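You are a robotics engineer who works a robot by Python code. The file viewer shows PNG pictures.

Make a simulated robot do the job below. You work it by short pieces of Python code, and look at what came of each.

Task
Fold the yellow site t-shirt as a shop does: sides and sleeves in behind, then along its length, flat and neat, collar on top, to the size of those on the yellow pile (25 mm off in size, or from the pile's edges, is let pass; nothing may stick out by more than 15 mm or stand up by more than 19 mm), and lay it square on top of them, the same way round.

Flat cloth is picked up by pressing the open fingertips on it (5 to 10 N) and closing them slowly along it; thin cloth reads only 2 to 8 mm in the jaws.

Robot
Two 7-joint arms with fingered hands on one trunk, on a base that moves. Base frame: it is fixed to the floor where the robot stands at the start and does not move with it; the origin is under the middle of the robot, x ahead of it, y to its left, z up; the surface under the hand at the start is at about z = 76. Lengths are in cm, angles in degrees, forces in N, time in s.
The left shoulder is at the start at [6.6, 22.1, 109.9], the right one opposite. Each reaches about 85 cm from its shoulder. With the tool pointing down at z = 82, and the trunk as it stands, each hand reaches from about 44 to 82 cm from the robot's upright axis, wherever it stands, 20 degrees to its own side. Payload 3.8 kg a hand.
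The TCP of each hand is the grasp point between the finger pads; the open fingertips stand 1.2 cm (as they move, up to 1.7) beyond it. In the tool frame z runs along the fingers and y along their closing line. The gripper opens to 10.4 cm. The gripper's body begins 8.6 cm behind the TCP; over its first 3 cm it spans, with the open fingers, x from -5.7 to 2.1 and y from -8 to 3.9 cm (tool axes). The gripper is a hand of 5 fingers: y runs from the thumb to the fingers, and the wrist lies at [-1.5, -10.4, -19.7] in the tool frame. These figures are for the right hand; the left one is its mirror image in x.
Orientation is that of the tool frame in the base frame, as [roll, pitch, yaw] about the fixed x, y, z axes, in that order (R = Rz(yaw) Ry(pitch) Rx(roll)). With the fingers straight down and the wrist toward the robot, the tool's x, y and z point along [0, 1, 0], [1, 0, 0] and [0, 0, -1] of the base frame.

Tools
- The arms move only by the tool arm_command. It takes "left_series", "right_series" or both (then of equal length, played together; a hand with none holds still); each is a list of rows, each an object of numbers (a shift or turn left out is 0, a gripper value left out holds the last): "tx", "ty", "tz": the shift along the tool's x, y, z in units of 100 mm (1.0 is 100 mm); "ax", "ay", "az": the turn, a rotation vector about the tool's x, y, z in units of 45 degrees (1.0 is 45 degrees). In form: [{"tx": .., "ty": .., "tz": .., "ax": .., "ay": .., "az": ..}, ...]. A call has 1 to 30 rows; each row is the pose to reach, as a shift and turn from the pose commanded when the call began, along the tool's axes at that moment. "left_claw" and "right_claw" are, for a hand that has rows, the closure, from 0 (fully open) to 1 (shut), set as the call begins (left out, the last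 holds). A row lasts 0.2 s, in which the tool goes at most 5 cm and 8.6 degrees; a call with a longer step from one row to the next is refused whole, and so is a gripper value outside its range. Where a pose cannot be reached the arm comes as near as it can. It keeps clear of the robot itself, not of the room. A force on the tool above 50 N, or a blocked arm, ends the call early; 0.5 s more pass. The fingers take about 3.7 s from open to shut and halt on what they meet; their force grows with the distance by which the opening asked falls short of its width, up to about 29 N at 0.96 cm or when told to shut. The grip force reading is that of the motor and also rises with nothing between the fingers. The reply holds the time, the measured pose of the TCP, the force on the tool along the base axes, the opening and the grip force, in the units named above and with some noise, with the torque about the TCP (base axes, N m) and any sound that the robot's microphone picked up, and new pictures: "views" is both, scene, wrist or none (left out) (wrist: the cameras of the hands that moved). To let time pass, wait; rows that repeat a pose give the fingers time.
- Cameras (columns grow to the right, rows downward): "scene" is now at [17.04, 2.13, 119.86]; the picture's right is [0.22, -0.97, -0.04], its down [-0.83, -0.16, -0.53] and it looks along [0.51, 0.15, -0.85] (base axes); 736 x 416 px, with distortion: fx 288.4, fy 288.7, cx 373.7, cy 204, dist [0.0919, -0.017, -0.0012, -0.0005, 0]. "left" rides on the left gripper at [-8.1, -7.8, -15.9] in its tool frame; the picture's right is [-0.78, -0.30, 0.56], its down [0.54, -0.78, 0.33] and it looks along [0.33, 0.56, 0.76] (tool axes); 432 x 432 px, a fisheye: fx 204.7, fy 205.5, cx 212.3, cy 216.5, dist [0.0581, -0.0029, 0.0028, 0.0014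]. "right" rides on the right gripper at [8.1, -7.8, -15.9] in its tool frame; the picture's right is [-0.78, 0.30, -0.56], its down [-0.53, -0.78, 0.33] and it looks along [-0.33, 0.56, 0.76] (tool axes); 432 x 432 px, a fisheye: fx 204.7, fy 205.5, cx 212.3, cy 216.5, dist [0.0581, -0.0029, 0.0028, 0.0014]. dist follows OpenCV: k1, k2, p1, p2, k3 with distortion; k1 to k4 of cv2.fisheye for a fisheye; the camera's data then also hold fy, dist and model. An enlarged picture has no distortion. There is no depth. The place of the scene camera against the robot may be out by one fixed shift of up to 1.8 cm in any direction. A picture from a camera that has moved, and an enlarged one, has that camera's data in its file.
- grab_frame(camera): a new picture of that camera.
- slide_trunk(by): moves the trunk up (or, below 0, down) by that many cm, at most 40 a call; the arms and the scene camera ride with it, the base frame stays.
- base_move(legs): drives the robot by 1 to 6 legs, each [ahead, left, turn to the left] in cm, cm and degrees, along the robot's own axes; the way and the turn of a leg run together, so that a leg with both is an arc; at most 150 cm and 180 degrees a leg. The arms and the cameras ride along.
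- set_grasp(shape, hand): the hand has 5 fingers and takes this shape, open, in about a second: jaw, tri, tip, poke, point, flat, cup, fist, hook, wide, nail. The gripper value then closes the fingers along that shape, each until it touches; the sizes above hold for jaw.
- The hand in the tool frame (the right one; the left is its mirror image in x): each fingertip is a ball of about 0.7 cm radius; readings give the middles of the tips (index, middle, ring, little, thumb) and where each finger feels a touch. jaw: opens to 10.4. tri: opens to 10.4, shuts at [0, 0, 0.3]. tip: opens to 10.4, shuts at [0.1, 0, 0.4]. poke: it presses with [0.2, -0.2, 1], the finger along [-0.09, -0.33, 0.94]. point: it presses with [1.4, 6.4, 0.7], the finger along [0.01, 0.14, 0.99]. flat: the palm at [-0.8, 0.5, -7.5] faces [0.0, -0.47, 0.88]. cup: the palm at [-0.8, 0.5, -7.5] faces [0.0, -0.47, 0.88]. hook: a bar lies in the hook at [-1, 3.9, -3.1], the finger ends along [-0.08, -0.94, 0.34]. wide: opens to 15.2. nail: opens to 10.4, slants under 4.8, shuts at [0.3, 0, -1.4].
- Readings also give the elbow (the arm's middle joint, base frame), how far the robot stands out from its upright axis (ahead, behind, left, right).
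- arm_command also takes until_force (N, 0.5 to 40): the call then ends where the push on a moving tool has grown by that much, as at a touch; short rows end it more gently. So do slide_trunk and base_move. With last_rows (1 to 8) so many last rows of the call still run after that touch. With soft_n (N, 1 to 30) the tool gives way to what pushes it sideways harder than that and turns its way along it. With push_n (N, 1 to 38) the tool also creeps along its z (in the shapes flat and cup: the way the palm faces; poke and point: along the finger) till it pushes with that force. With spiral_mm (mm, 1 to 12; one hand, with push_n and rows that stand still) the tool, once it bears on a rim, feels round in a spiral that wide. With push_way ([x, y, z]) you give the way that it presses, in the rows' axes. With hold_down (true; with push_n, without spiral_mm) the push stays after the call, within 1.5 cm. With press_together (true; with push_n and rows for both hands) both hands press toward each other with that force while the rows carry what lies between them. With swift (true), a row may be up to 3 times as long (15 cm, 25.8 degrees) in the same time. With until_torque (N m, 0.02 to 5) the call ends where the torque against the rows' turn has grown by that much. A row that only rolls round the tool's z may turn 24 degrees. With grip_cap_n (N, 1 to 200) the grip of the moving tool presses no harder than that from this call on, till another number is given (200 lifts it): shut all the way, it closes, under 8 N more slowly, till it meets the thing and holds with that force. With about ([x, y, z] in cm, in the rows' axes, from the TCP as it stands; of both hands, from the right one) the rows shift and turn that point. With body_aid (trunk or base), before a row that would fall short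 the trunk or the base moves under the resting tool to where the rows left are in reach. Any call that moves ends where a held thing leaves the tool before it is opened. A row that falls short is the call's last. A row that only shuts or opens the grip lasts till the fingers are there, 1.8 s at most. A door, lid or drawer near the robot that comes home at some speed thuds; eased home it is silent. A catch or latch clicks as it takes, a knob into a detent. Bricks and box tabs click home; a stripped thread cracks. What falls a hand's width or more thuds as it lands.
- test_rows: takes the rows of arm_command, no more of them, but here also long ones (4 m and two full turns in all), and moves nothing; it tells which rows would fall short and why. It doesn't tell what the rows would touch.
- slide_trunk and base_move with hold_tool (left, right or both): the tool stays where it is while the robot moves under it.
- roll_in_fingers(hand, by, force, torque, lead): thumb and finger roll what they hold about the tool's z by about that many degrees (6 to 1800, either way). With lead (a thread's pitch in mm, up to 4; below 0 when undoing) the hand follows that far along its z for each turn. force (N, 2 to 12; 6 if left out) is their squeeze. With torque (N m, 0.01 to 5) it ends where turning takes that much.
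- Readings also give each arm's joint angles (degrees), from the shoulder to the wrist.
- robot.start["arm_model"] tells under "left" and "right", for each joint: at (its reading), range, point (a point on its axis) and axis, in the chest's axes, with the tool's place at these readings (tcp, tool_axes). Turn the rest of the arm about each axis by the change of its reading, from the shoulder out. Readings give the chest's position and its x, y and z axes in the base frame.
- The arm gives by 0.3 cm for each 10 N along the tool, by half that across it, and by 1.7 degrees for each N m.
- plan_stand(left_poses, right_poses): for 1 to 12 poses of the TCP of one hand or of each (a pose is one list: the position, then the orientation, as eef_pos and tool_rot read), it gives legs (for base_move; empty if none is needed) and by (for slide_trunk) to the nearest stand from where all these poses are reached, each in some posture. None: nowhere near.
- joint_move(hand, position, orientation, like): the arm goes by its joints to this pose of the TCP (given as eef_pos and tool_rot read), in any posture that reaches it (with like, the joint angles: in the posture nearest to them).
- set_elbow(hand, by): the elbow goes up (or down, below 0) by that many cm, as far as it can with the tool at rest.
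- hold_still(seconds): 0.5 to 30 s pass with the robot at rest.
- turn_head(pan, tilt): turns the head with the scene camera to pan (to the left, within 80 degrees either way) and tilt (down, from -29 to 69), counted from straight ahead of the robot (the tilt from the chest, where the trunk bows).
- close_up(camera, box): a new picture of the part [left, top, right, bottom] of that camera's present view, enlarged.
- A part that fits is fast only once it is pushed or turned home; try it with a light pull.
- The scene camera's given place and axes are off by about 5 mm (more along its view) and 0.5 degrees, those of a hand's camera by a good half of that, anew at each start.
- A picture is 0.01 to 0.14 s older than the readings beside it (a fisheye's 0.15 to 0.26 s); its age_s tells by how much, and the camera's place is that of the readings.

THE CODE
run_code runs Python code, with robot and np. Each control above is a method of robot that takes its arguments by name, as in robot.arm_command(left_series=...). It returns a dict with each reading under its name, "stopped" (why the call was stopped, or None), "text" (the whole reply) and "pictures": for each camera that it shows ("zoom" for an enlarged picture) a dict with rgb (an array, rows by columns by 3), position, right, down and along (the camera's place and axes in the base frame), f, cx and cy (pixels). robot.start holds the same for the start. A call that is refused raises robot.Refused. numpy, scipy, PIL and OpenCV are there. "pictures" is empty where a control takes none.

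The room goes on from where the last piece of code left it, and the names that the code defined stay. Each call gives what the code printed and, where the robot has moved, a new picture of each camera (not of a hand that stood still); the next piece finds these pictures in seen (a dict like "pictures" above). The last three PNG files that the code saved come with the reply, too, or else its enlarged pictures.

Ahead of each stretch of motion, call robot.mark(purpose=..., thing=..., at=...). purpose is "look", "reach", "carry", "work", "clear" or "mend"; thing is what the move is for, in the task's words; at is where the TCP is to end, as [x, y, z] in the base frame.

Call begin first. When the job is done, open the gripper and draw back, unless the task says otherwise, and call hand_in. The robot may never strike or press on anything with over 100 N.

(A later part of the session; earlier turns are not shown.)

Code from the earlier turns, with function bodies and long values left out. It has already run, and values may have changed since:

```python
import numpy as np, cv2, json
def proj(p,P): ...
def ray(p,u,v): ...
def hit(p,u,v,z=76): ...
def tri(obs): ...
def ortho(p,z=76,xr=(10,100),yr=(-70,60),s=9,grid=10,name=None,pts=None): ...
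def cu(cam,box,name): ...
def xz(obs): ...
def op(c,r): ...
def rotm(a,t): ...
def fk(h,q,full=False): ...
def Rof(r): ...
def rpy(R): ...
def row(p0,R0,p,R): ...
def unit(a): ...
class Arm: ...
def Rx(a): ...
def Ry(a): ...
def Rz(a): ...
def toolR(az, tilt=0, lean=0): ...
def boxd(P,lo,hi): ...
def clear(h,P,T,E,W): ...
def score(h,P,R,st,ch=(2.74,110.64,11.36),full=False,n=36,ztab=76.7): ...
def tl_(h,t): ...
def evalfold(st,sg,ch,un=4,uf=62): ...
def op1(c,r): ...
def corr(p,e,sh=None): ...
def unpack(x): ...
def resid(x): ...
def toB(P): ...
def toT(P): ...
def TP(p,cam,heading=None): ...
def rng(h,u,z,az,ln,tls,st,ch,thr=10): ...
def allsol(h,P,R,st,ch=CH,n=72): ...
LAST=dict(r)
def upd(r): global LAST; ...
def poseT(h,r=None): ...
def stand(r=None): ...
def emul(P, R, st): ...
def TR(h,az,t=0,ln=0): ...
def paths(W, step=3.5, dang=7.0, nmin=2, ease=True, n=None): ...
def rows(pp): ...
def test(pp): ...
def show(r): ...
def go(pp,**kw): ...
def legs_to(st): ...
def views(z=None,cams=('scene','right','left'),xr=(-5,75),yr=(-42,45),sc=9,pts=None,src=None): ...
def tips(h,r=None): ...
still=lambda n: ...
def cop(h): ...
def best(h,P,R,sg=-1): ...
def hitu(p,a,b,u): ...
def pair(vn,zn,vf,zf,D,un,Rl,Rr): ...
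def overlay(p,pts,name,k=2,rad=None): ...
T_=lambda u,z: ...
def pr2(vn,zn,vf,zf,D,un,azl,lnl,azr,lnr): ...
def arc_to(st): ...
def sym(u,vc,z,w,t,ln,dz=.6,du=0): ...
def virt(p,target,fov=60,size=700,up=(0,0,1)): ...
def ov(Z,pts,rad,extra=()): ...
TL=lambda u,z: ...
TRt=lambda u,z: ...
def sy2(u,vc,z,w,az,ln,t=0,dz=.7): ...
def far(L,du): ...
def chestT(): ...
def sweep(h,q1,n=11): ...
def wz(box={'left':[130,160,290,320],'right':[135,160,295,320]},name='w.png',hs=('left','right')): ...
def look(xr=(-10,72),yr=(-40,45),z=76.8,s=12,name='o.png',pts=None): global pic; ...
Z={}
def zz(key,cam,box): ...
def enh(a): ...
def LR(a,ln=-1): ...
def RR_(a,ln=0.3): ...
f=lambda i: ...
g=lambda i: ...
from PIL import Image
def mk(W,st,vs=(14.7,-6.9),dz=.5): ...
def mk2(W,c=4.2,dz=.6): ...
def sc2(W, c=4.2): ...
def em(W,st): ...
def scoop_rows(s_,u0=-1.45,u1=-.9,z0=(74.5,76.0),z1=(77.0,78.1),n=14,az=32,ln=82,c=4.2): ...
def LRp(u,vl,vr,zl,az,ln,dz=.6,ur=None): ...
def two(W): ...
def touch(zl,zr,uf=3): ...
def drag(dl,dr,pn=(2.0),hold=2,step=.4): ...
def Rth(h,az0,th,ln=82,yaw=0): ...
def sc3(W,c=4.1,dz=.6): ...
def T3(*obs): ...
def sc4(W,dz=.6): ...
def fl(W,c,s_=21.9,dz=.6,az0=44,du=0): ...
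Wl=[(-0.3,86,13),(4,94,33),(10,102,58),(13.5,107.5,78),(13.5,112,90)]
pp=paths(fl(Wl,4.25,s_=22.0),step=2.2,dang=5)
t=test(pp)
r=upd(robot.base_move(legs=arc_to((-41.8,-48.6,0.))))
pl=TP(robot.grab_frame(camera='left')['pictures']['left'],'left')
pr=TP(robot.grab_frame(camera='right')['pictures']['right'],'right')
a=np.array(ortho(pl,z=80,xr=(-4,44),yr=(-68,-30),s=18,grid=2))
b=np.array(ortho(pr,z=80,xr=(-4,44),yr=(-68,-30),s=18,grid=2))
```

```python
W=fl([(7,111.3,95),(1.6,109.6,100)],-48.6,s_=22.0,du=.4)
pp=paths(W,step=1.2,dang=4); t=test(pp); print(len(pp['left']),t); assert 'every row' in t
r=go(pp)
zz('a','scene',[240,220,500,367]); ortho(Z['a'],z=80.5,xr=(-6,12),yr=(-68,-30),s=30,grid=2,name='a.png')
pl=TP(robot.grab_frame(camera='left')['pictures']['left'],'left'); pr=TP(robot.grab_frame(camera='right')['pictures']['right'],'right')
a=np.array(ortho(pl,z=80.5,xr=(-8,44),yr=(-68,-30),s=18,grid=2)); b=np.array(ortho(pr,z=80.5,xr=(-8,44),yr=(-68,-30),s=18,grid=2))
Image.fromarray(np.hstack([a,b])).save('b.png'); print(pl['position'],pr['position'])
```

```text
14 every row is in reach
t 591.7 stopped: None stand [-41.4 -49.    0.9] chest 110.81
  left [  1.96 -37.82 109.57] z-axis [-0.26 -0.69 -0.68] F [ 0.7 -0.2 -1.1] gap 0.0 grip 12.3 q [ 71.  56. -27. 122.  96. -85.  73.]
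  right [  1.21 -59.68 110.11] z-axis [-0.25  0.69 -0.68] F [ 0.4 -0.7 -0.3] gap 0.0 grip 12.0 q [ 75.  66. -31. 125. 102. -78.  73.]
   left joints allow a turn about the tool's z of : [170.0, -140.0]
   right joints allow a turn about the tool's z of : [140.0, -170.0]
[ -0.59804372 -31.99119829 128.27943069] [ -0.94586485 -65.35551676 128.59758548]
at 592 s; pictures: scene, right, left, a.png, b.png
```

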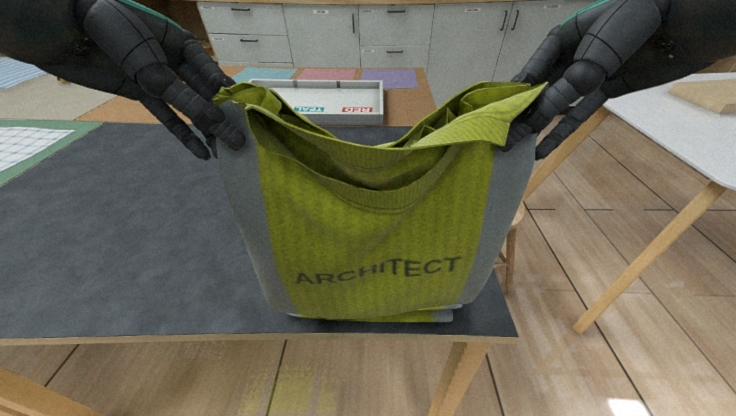

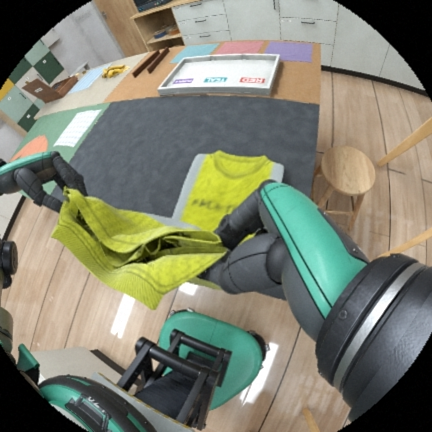

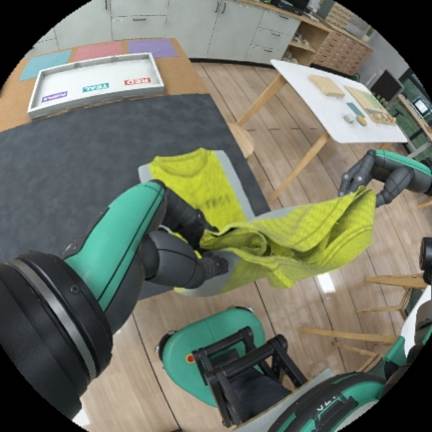

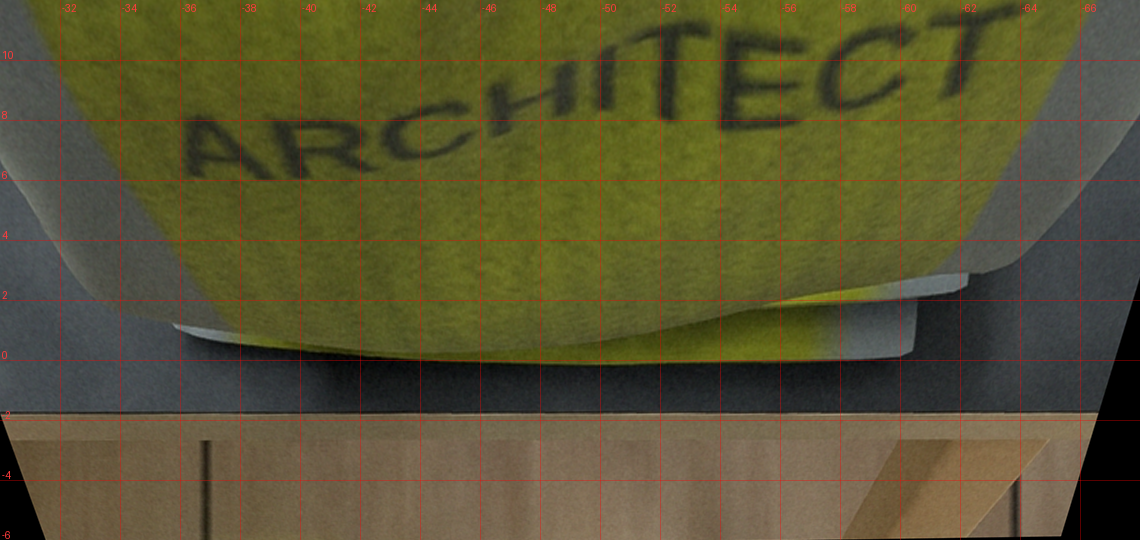

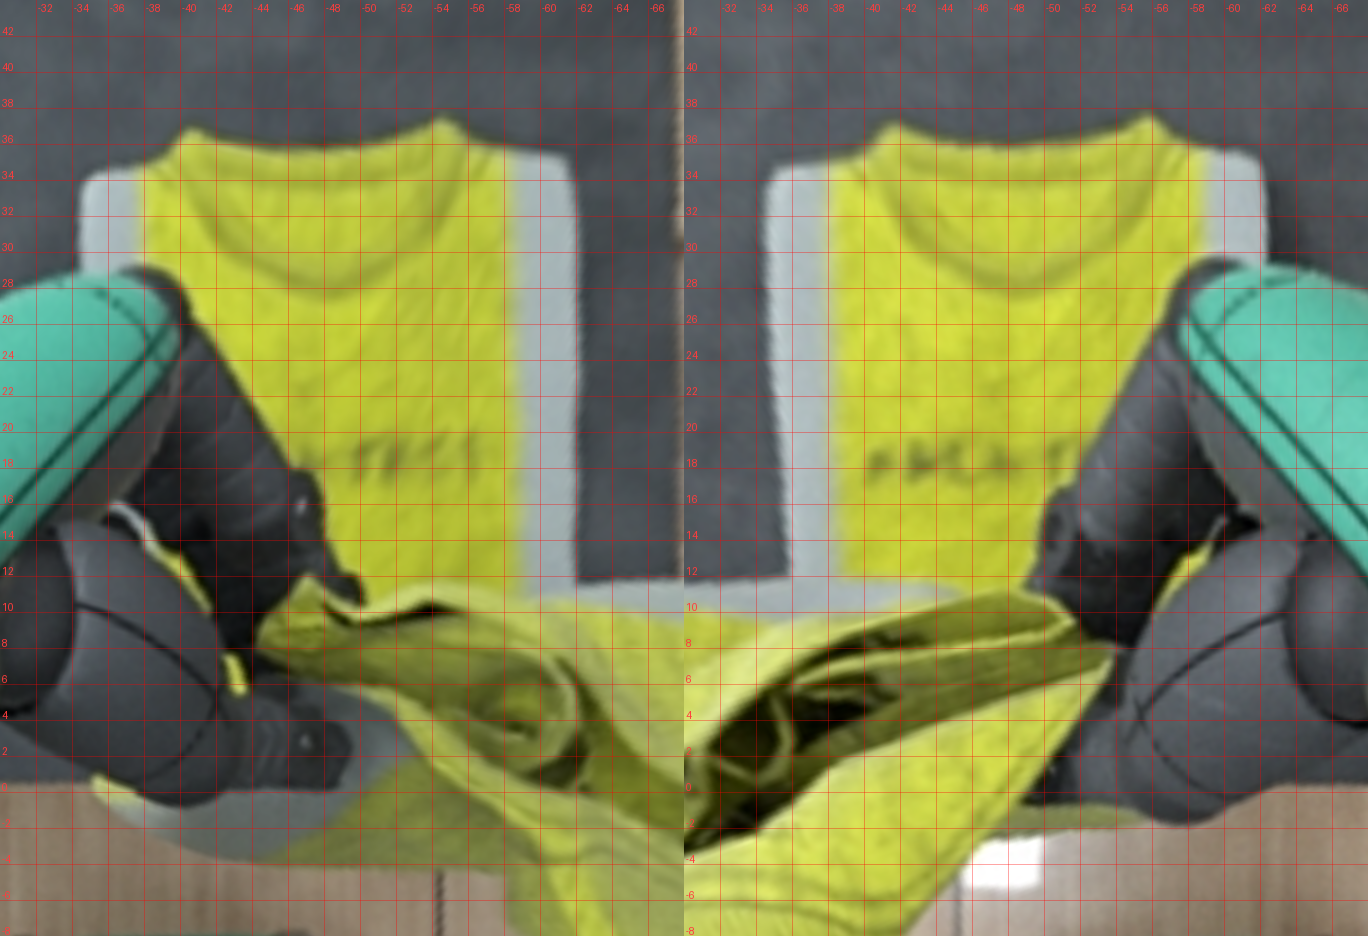

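```python
W=fl([(4.8,107.3,103),(10,104.5,108),(16,100,115),(20.5,95.5,121)],-48.5,s_=22.0,du=.2)
pp=paths(W,step=1.5,dang=4); t=test(pp); print(len(pp['left']),t); assert 'every row' in t
r=go(pp)
a=robot.grab_frame(camera='scene')['pictures']['scene']['rgb']; Image.fromarray(a).resize((1472,832),Image.LANCZOS).save('s.png')
zz('a','scene',[240,220,500,367]); ortho(Z['a'],z=81,xr=(-6,16),yr=(-68,-30),s=30,grid=2,name='a.png')
wz(box={'left':[120,120,420,420],'right':[10,120,310,420]})
```

```text
18 every row is in reach
t 596.3 stopped: None stand [-41.4 -48.9   0.9] chest 110.91
  left [ 20.69 -37.41  95.52] z-axis [-0.49 -0.69 -0.54] F [ 0.6 -0.1 -0.5] gap 0.0 grip 12.1 q [ 80.  27. -44.  60.  88. -90.  46.]
  right [ 20.23 -59.42  96.05] z-axis [-0.49  0.69 -0.53] F [-0.1 -0.6  0.6] gap 0.0 grip 12.5 q [ 81.  34. -49.  66.  94. -87.  49.]
   left joints allow a turn about the tool's z of : [70.0, -50.0]
   right joints allow a turn about the tool's z of : [60.0, -80.0]
at 597 s; pictures: scene, right, left, s.png, a.png, w.png
```

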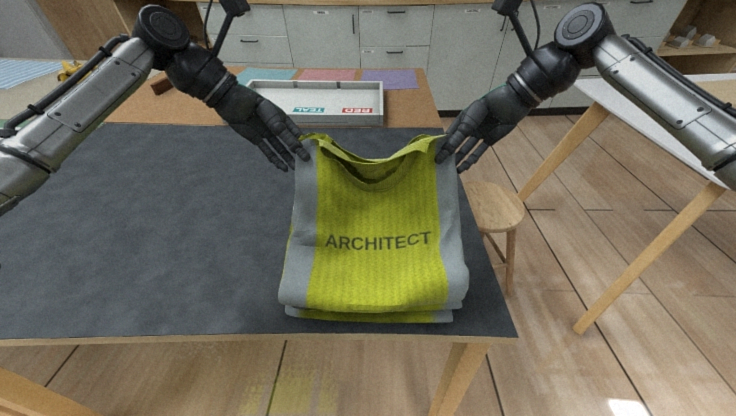

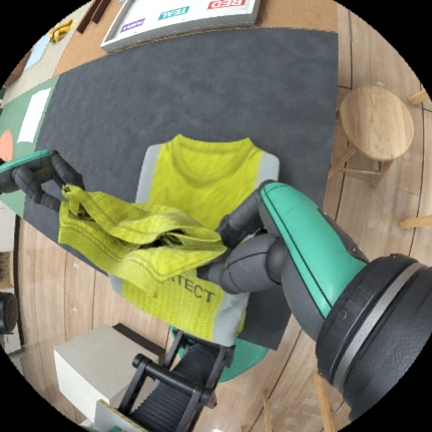

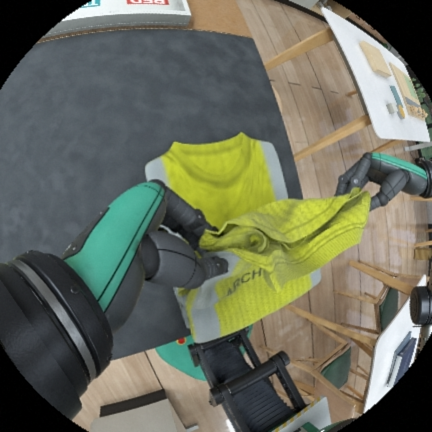

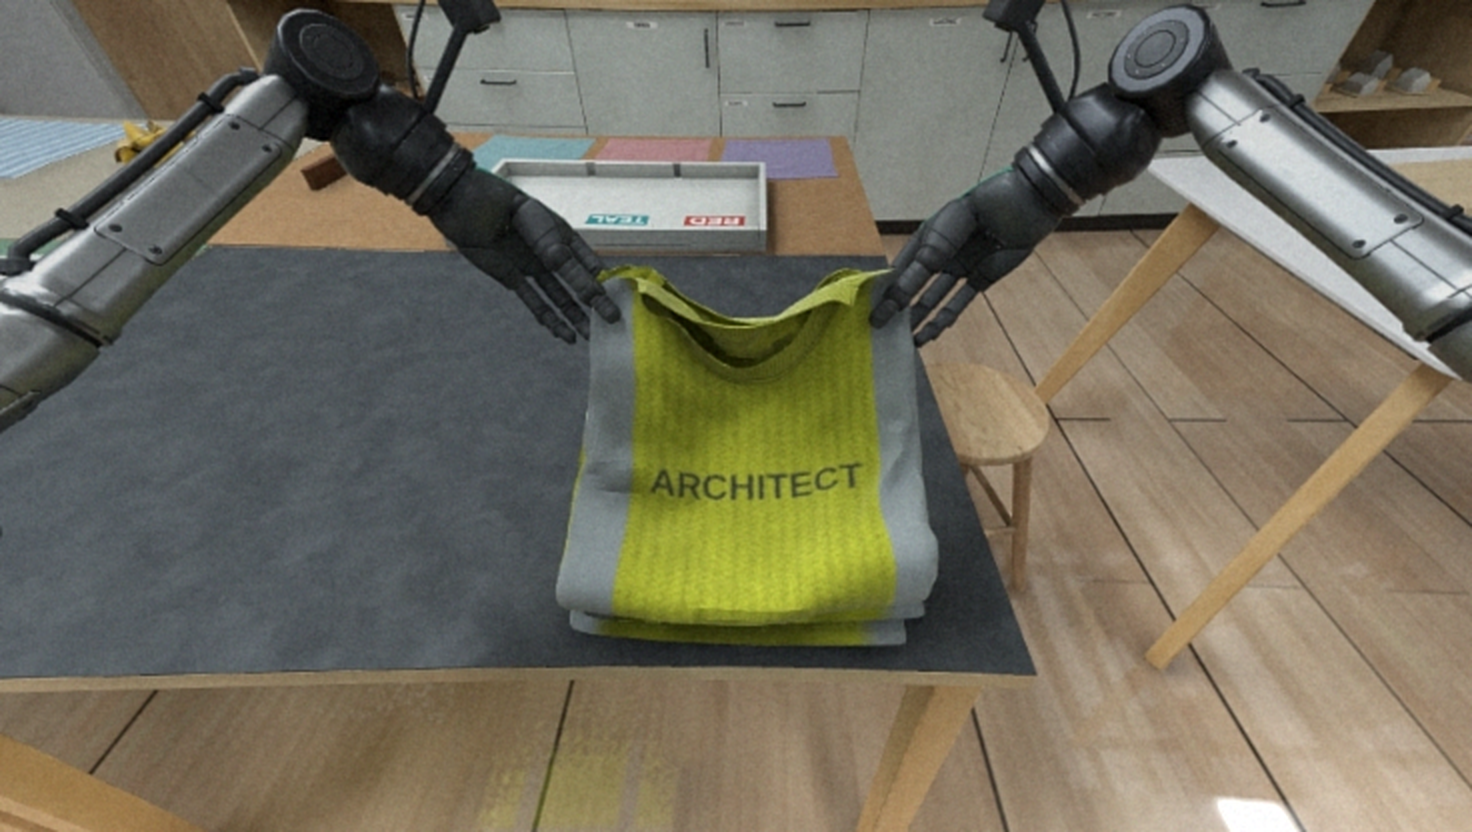

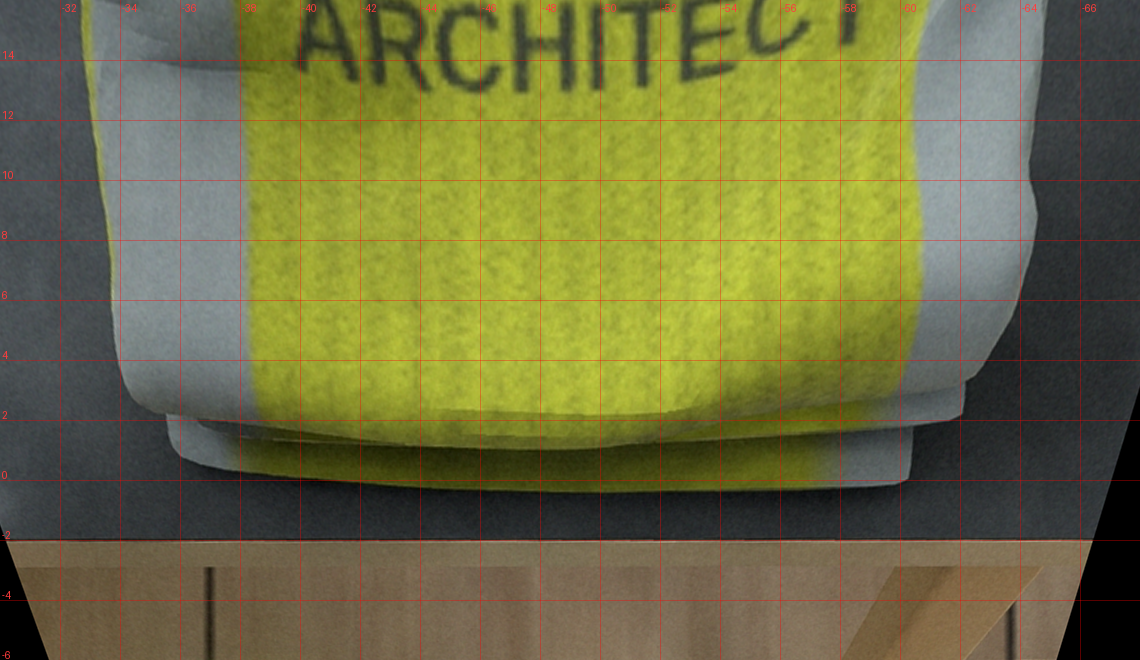

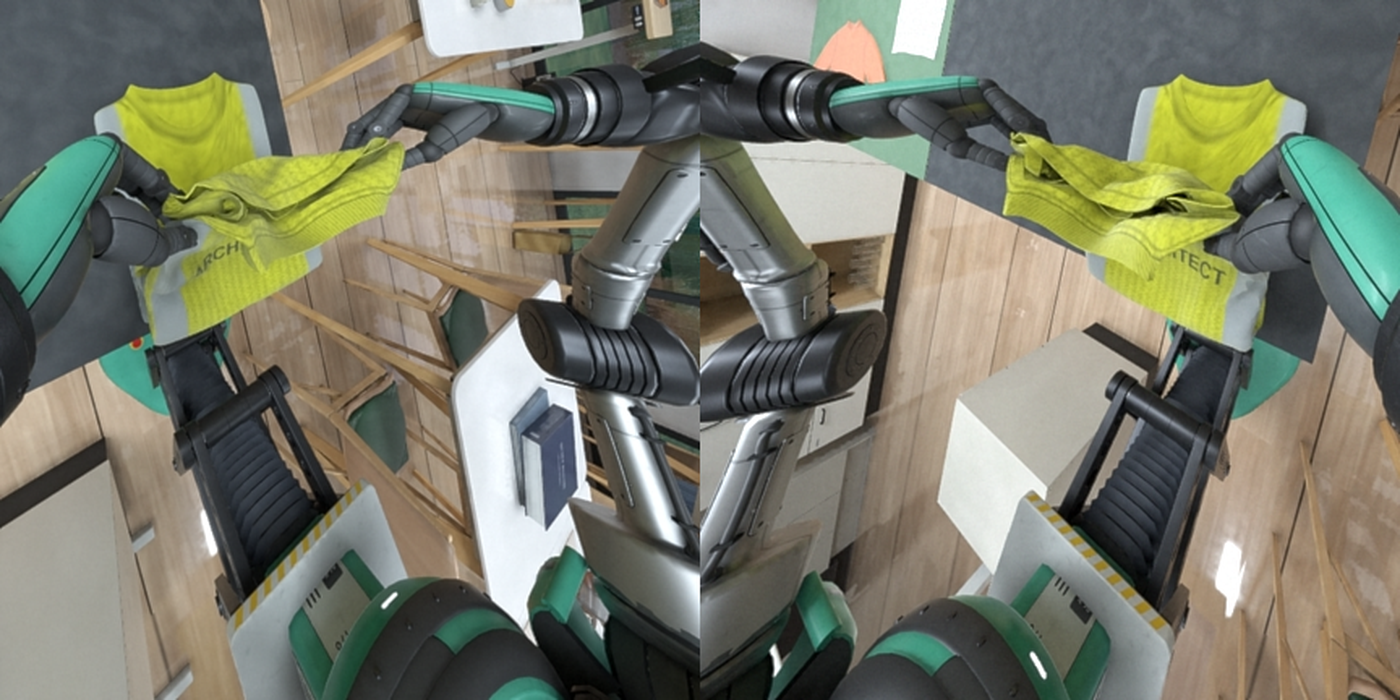

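```python
print(stand(), poseT('left'), poseT('right'))
r=robot.grab_frame(camera='scene')
from PIL import Image
Image.fromarray(r['pictures']['scene']['rgb']).resize((1472,832),Image.LANCZOS).save('s.png')
```

```text
(np.float64(-41.38051096987917), np.float64(-48.942772825737094), 0.8999999999999995) (array([ 20.68976327, -37.41229338,  95.52      ]), array([[-0.35946882,  0.7966997 , -0.48585157],
       [ 0.71784265, -0.09657383, -0.68947475],
       [-0.59622487, -0.59660965, -0.53718974]])) (array([ 20.22594338, -59.41693542,  96.05      ]), array([[ 0.35728459,  0.79660814, -0.48760968],
       [ 0.71660202,  0.10103017,  0.6901264 ],
       [ 0.5990236 , -0.5959936 , -0.53475448]]))
at 597 s; pictures: s.png
```

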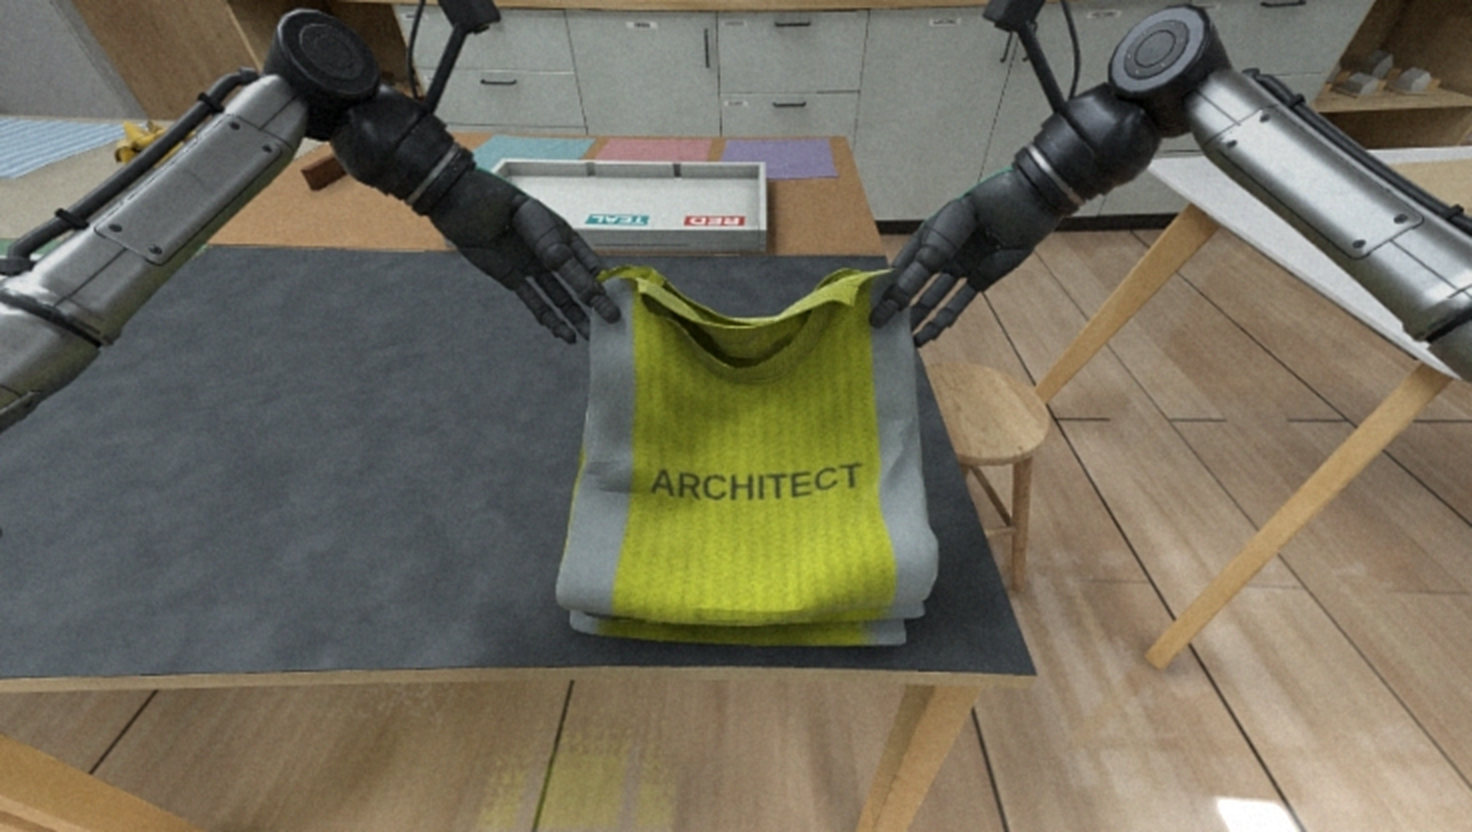

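```python
robot.mark(purpose='carry',thing='yellow site t-shirt',at=toB([29.9,-37.45,83.3]).tolist())
r=upd(robot.base_move(legs=arc_to((-28,-48.7,0.)),hold_tool='both')); show(r)
print(stand(),poseT('left')[0],poseT('right')[0])
pp=paths(fl([(26,90,132),(29,86,138),(29.9,83.3,140)],-48.4,s_=22.0)); print(test(pp))
wz(box={'left':[90,110,340,360],'right':[90,110,340,360]})
```

```text
t 600.1 stopped: None stand [-28.  -48.3   0.3] chest 110.79
  left [ 20.49 -37.24  95.52] z-axis [-0.49 -0.69 -0.54] F [ 0.8  0.  -0.6] gap 0.0 grip 12.3 q [ 62.  50. -38. 104.  94. -85.  65.]
  right [ 20.11 -59.34  96.08] z-axis [-0.5   0.68 -0.54] F [ 0.2 -0.2  0.1] gap 0.0 grip 11.7 q [ 67.  55. -45. 105. 100. -81.  66.]
(np.float64(-27.95868516492047), np.float64(-48.291933320678474), 0.2999999999999998) [ 20.49480535 -37.23653386  95.52      ] [ 20.11491875 -59.34095166  96.08      ]
every row is in reach
at 601 s; pictures: scene, w.png
```

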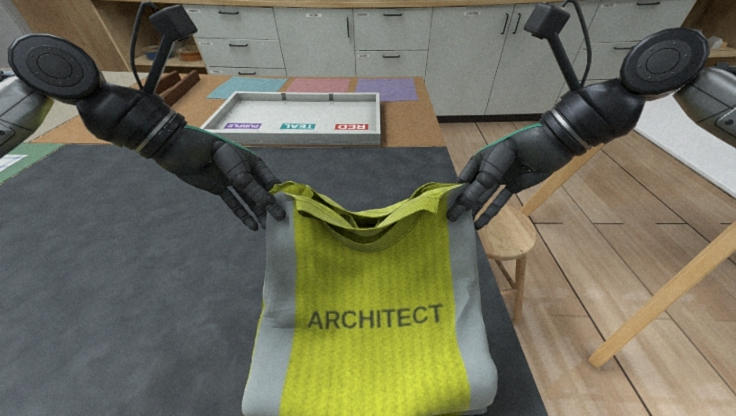

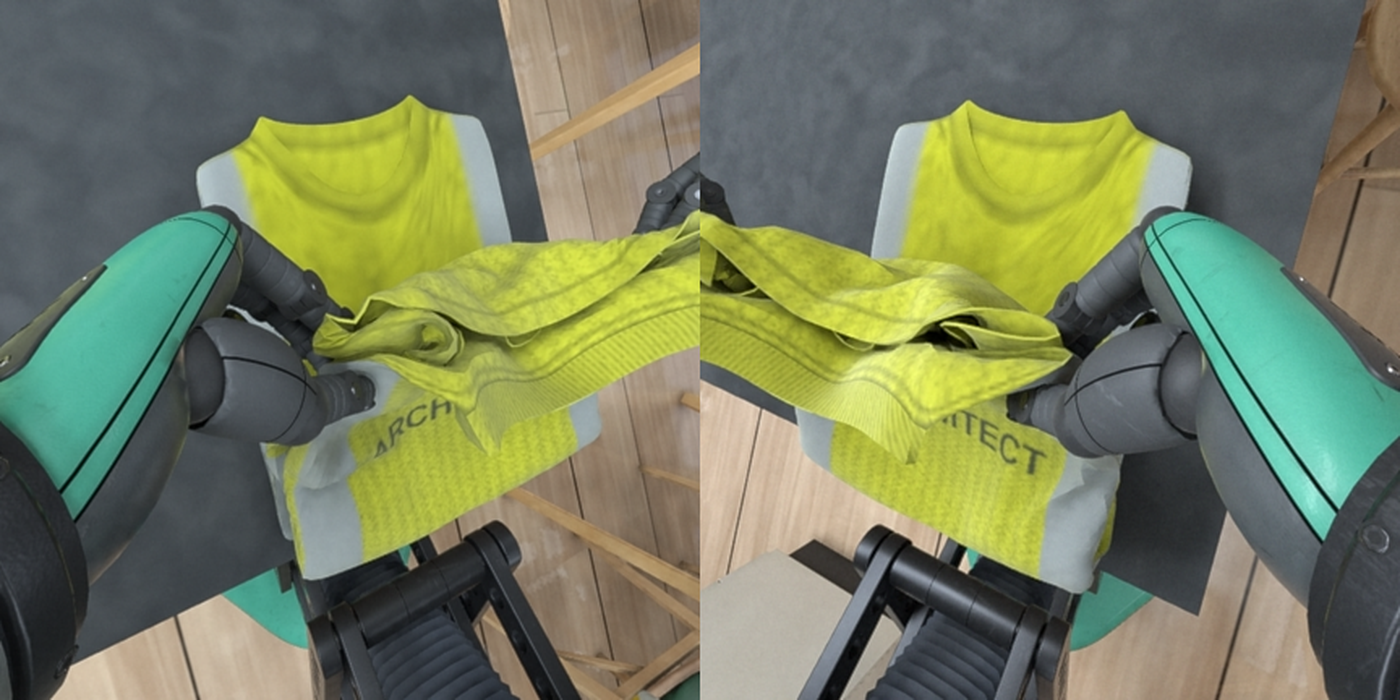

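```python
r=upd(robot.turn_head(pan=0,tilt=45))
pp=paths(fl([(25.5,90.5,132),(28.3,86.8,140)],-48.4,s_=22.1),step=2.0,dang=4); t=test(pp); print(t); assert 'every row' in t
go(pp)
wz(box={'left':[90,110,340,360],'right':[90,110,340,360]})
look(xr=(-5,45),yr=(-70,-25),z=81,s=18)
```

```text
every row is in reach
t 604.0 stopped: None stand [-28.  -48.3   0.3] chest 110.79
  left [ 28.29 -37.41  86.88] z-axis [-0.63 -0.69 -0.35] F [ 0.5 -0.1 -0.5] gap 0.0 grip 12.3 q [ 71.  30. -47.  61.  93. -95.  52.]
  right [ 28.2  -59.45  87.44] z-axis [-0.63  0.69 -0.35] F [-0.  -0.6  0.5] gap 0.0 grip 12.0 q [ 73.  33. -52.  63.  99. -92.  53.]
   left joints allow a turn about the tool's z of : [80.0, -50.0]
   right joints allow a turn about the tool's z of : [50.0, -90.0]
at 605 s; pictures: scene, right, left, w.png, o.png
```

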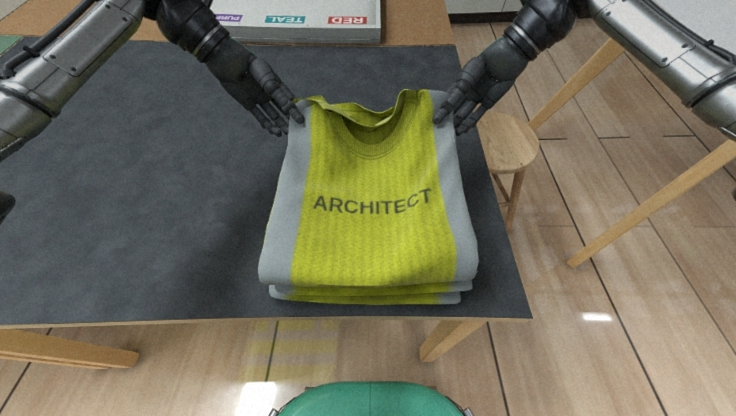

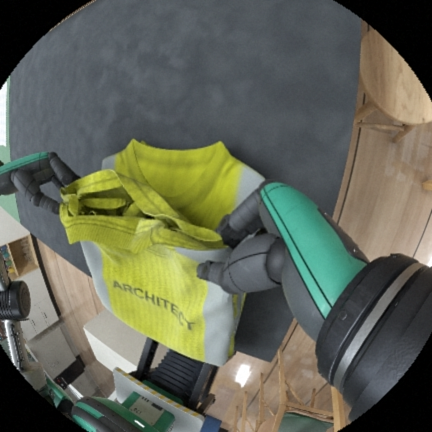

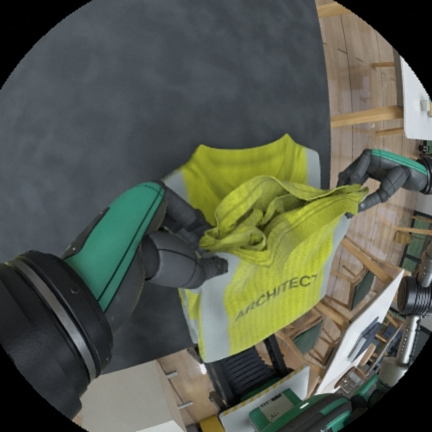

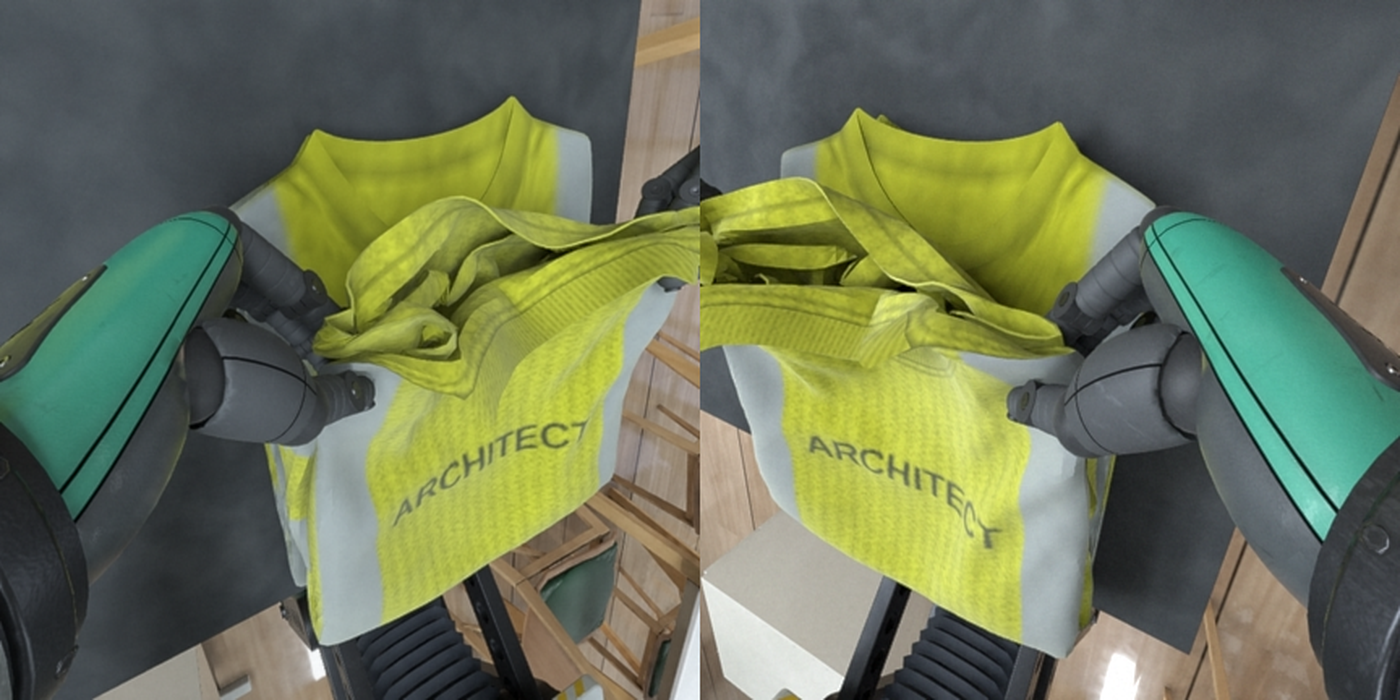

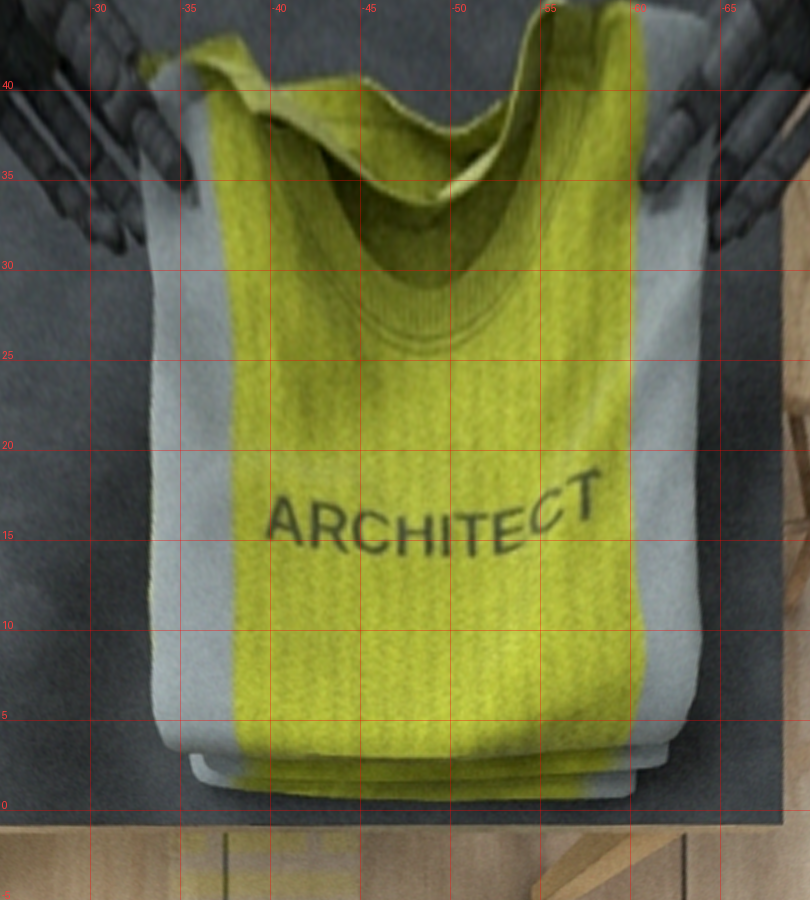

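```python
a=zz('l1','left',[185,155,325,295]); b=zz('r1','right',[50,140,190,280])
Image.fromarray(np.hstack([a,b])).resize((1600,800),Image.LANCZOS).save('w.png')
c=zz('s1','scene',[240,70,500,320]); Image.fromarray(c).resize((1040,1000),Image.LANCZOS).save('s.png')
print(tips('left'),tips('right'))
```

```text
[[ 28.73297431 -38.26822762  86.42508052]
 [ 27.66281142 -37.17572435  85.87445544]
 [ 26.72216662 -35.46809317  85.61953752]
 [ 26.79794276 -33.46766583  85.23593824]
 [ 27.29062853 -37.49879712  87.68210692]] [[ 28.40775052 -58.78872486  87.11413397]
 [ 27.55030972 -59.96097458  86.17454584]
 [ 26.76587535 -61.44352885  86.19895001]
 [ 26.80952245 -63.36389803  85.75176198]
 [ 27.07707705 -59.57490674  88.28674906]]
at 605 s; pictures: w.png, s.png
```

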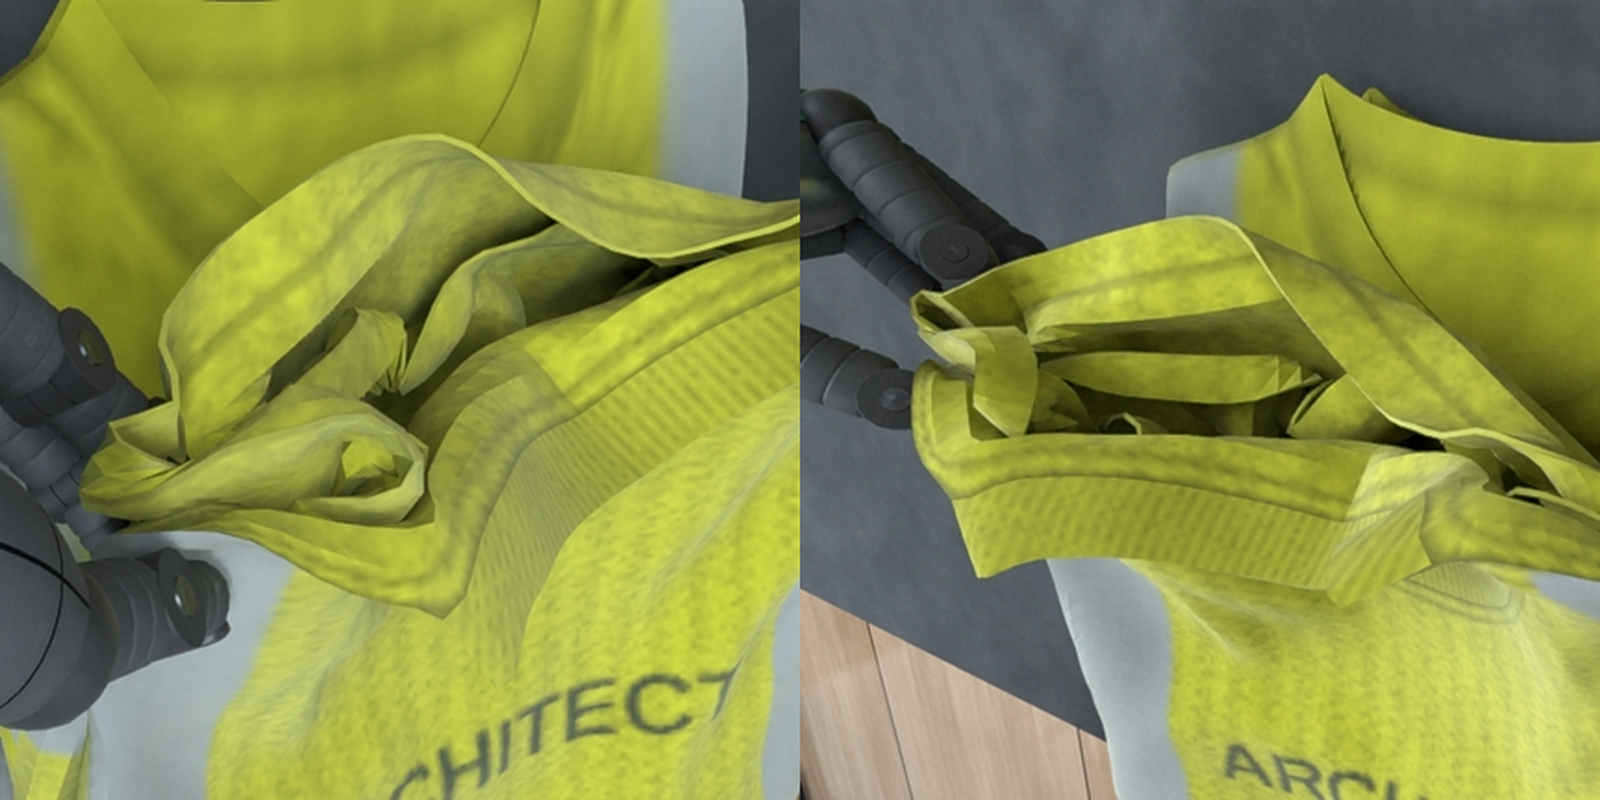

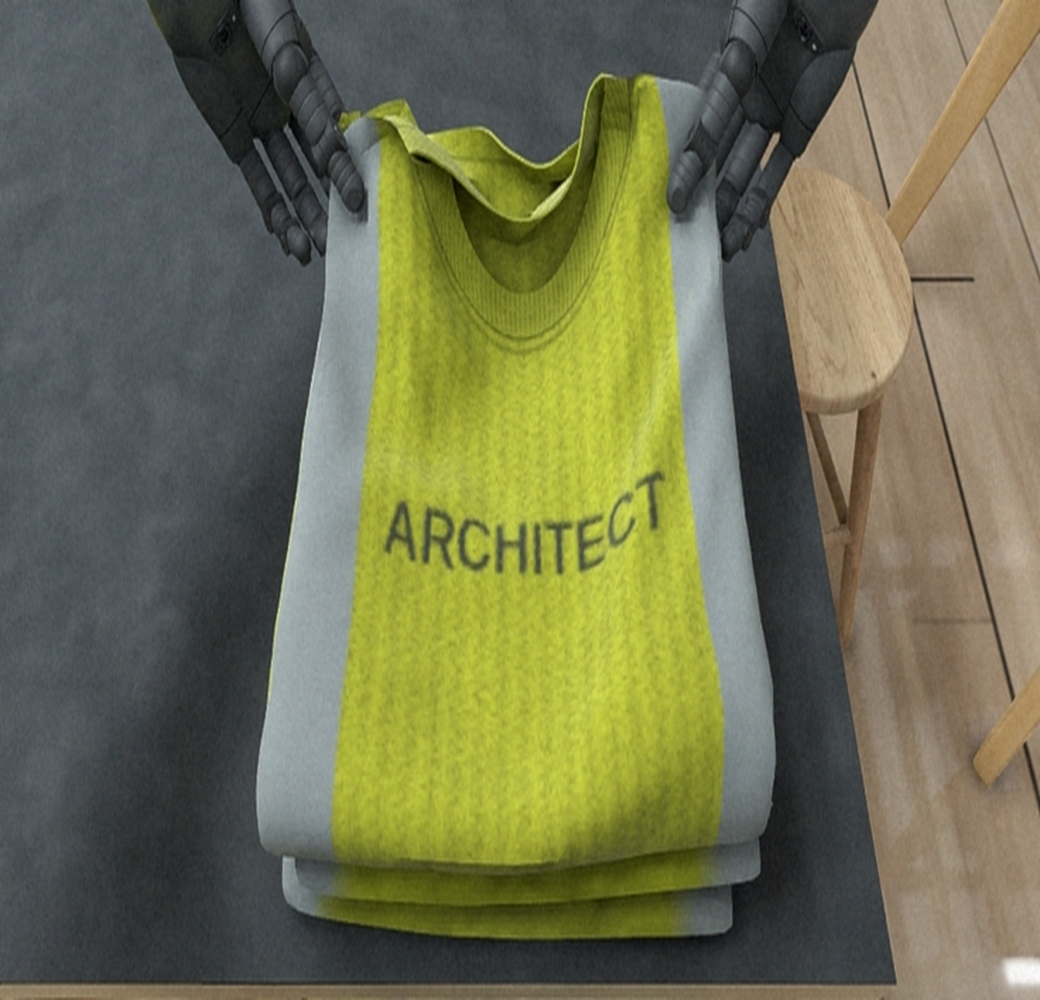

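```python
W=fl([(29.6,85.0,144),(29.9,83.4,145)],-48.45,s_=23.2)
pp=paths(W,step=1.0,dang=2.5); t=test(pp); print(t,len(pp['left'])); assert 'every row' in t
R=W['left'][-1][1]; print(R)
# lowest hand points
for p in ([5.7,3.9,-8.6],[-2.1,3.9,-8.6],[4.2,1,-1.2],[4.2,4,-4.5]): print(p, (R@np.array(p)).round(1))
go(pp,until_force=6)
wz(box={'left':[90,110,340,360],'right':[90,110,340,360]})
look(xr=(-5,45),yr=(-70,-25),z=82,s=18)
```

```text
every row is in reach 7
[[-0.56903082  0.48598687 -0.66334055]
 [ 0.7193398  -0.09667776 -0.687898  ]
 [-0.39843967 -0.86860243 -0.29457707]]
[5.7, 3.9, -8.6] [ 4.4  9.6 -3.1]
[-2.1, 3.9, -8.6] [ 8.8  4.  -0. ]
[4.2, 1, -1.2] [-1.1  3.8 -2.2]
[4.2, 4, -4.5] [ 2.5  5.7 -3.8]
t 606.8 stopped: None stand [-28.  -48.3   0.3] chest 110.79
  left [ 29.93 -36.78  83.35] z-axis [-0.67 -0.69 -0.29] F [ 0.4 -0.1  0. ] gap 0.0 grip 12.0 q [ 75.  21. -49.  41.  92. -98.  44.]
  right [ 29.93 -60.04  83.96] z-axis [-0.66  0.69 -0.29] F [ 0.3 -0.6  0.8] gap 0.0 grip 12.1 q [ 76.  25. -54.  44.  97. -96.  46.]
   left joints allow a turn about the tool's z of : [60.0, -20.0]
   right joints allow a turn about the tool's z of : [20.0, -70.0]
at 607 s; pictures: scene, right, left, w.png, o.png
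```

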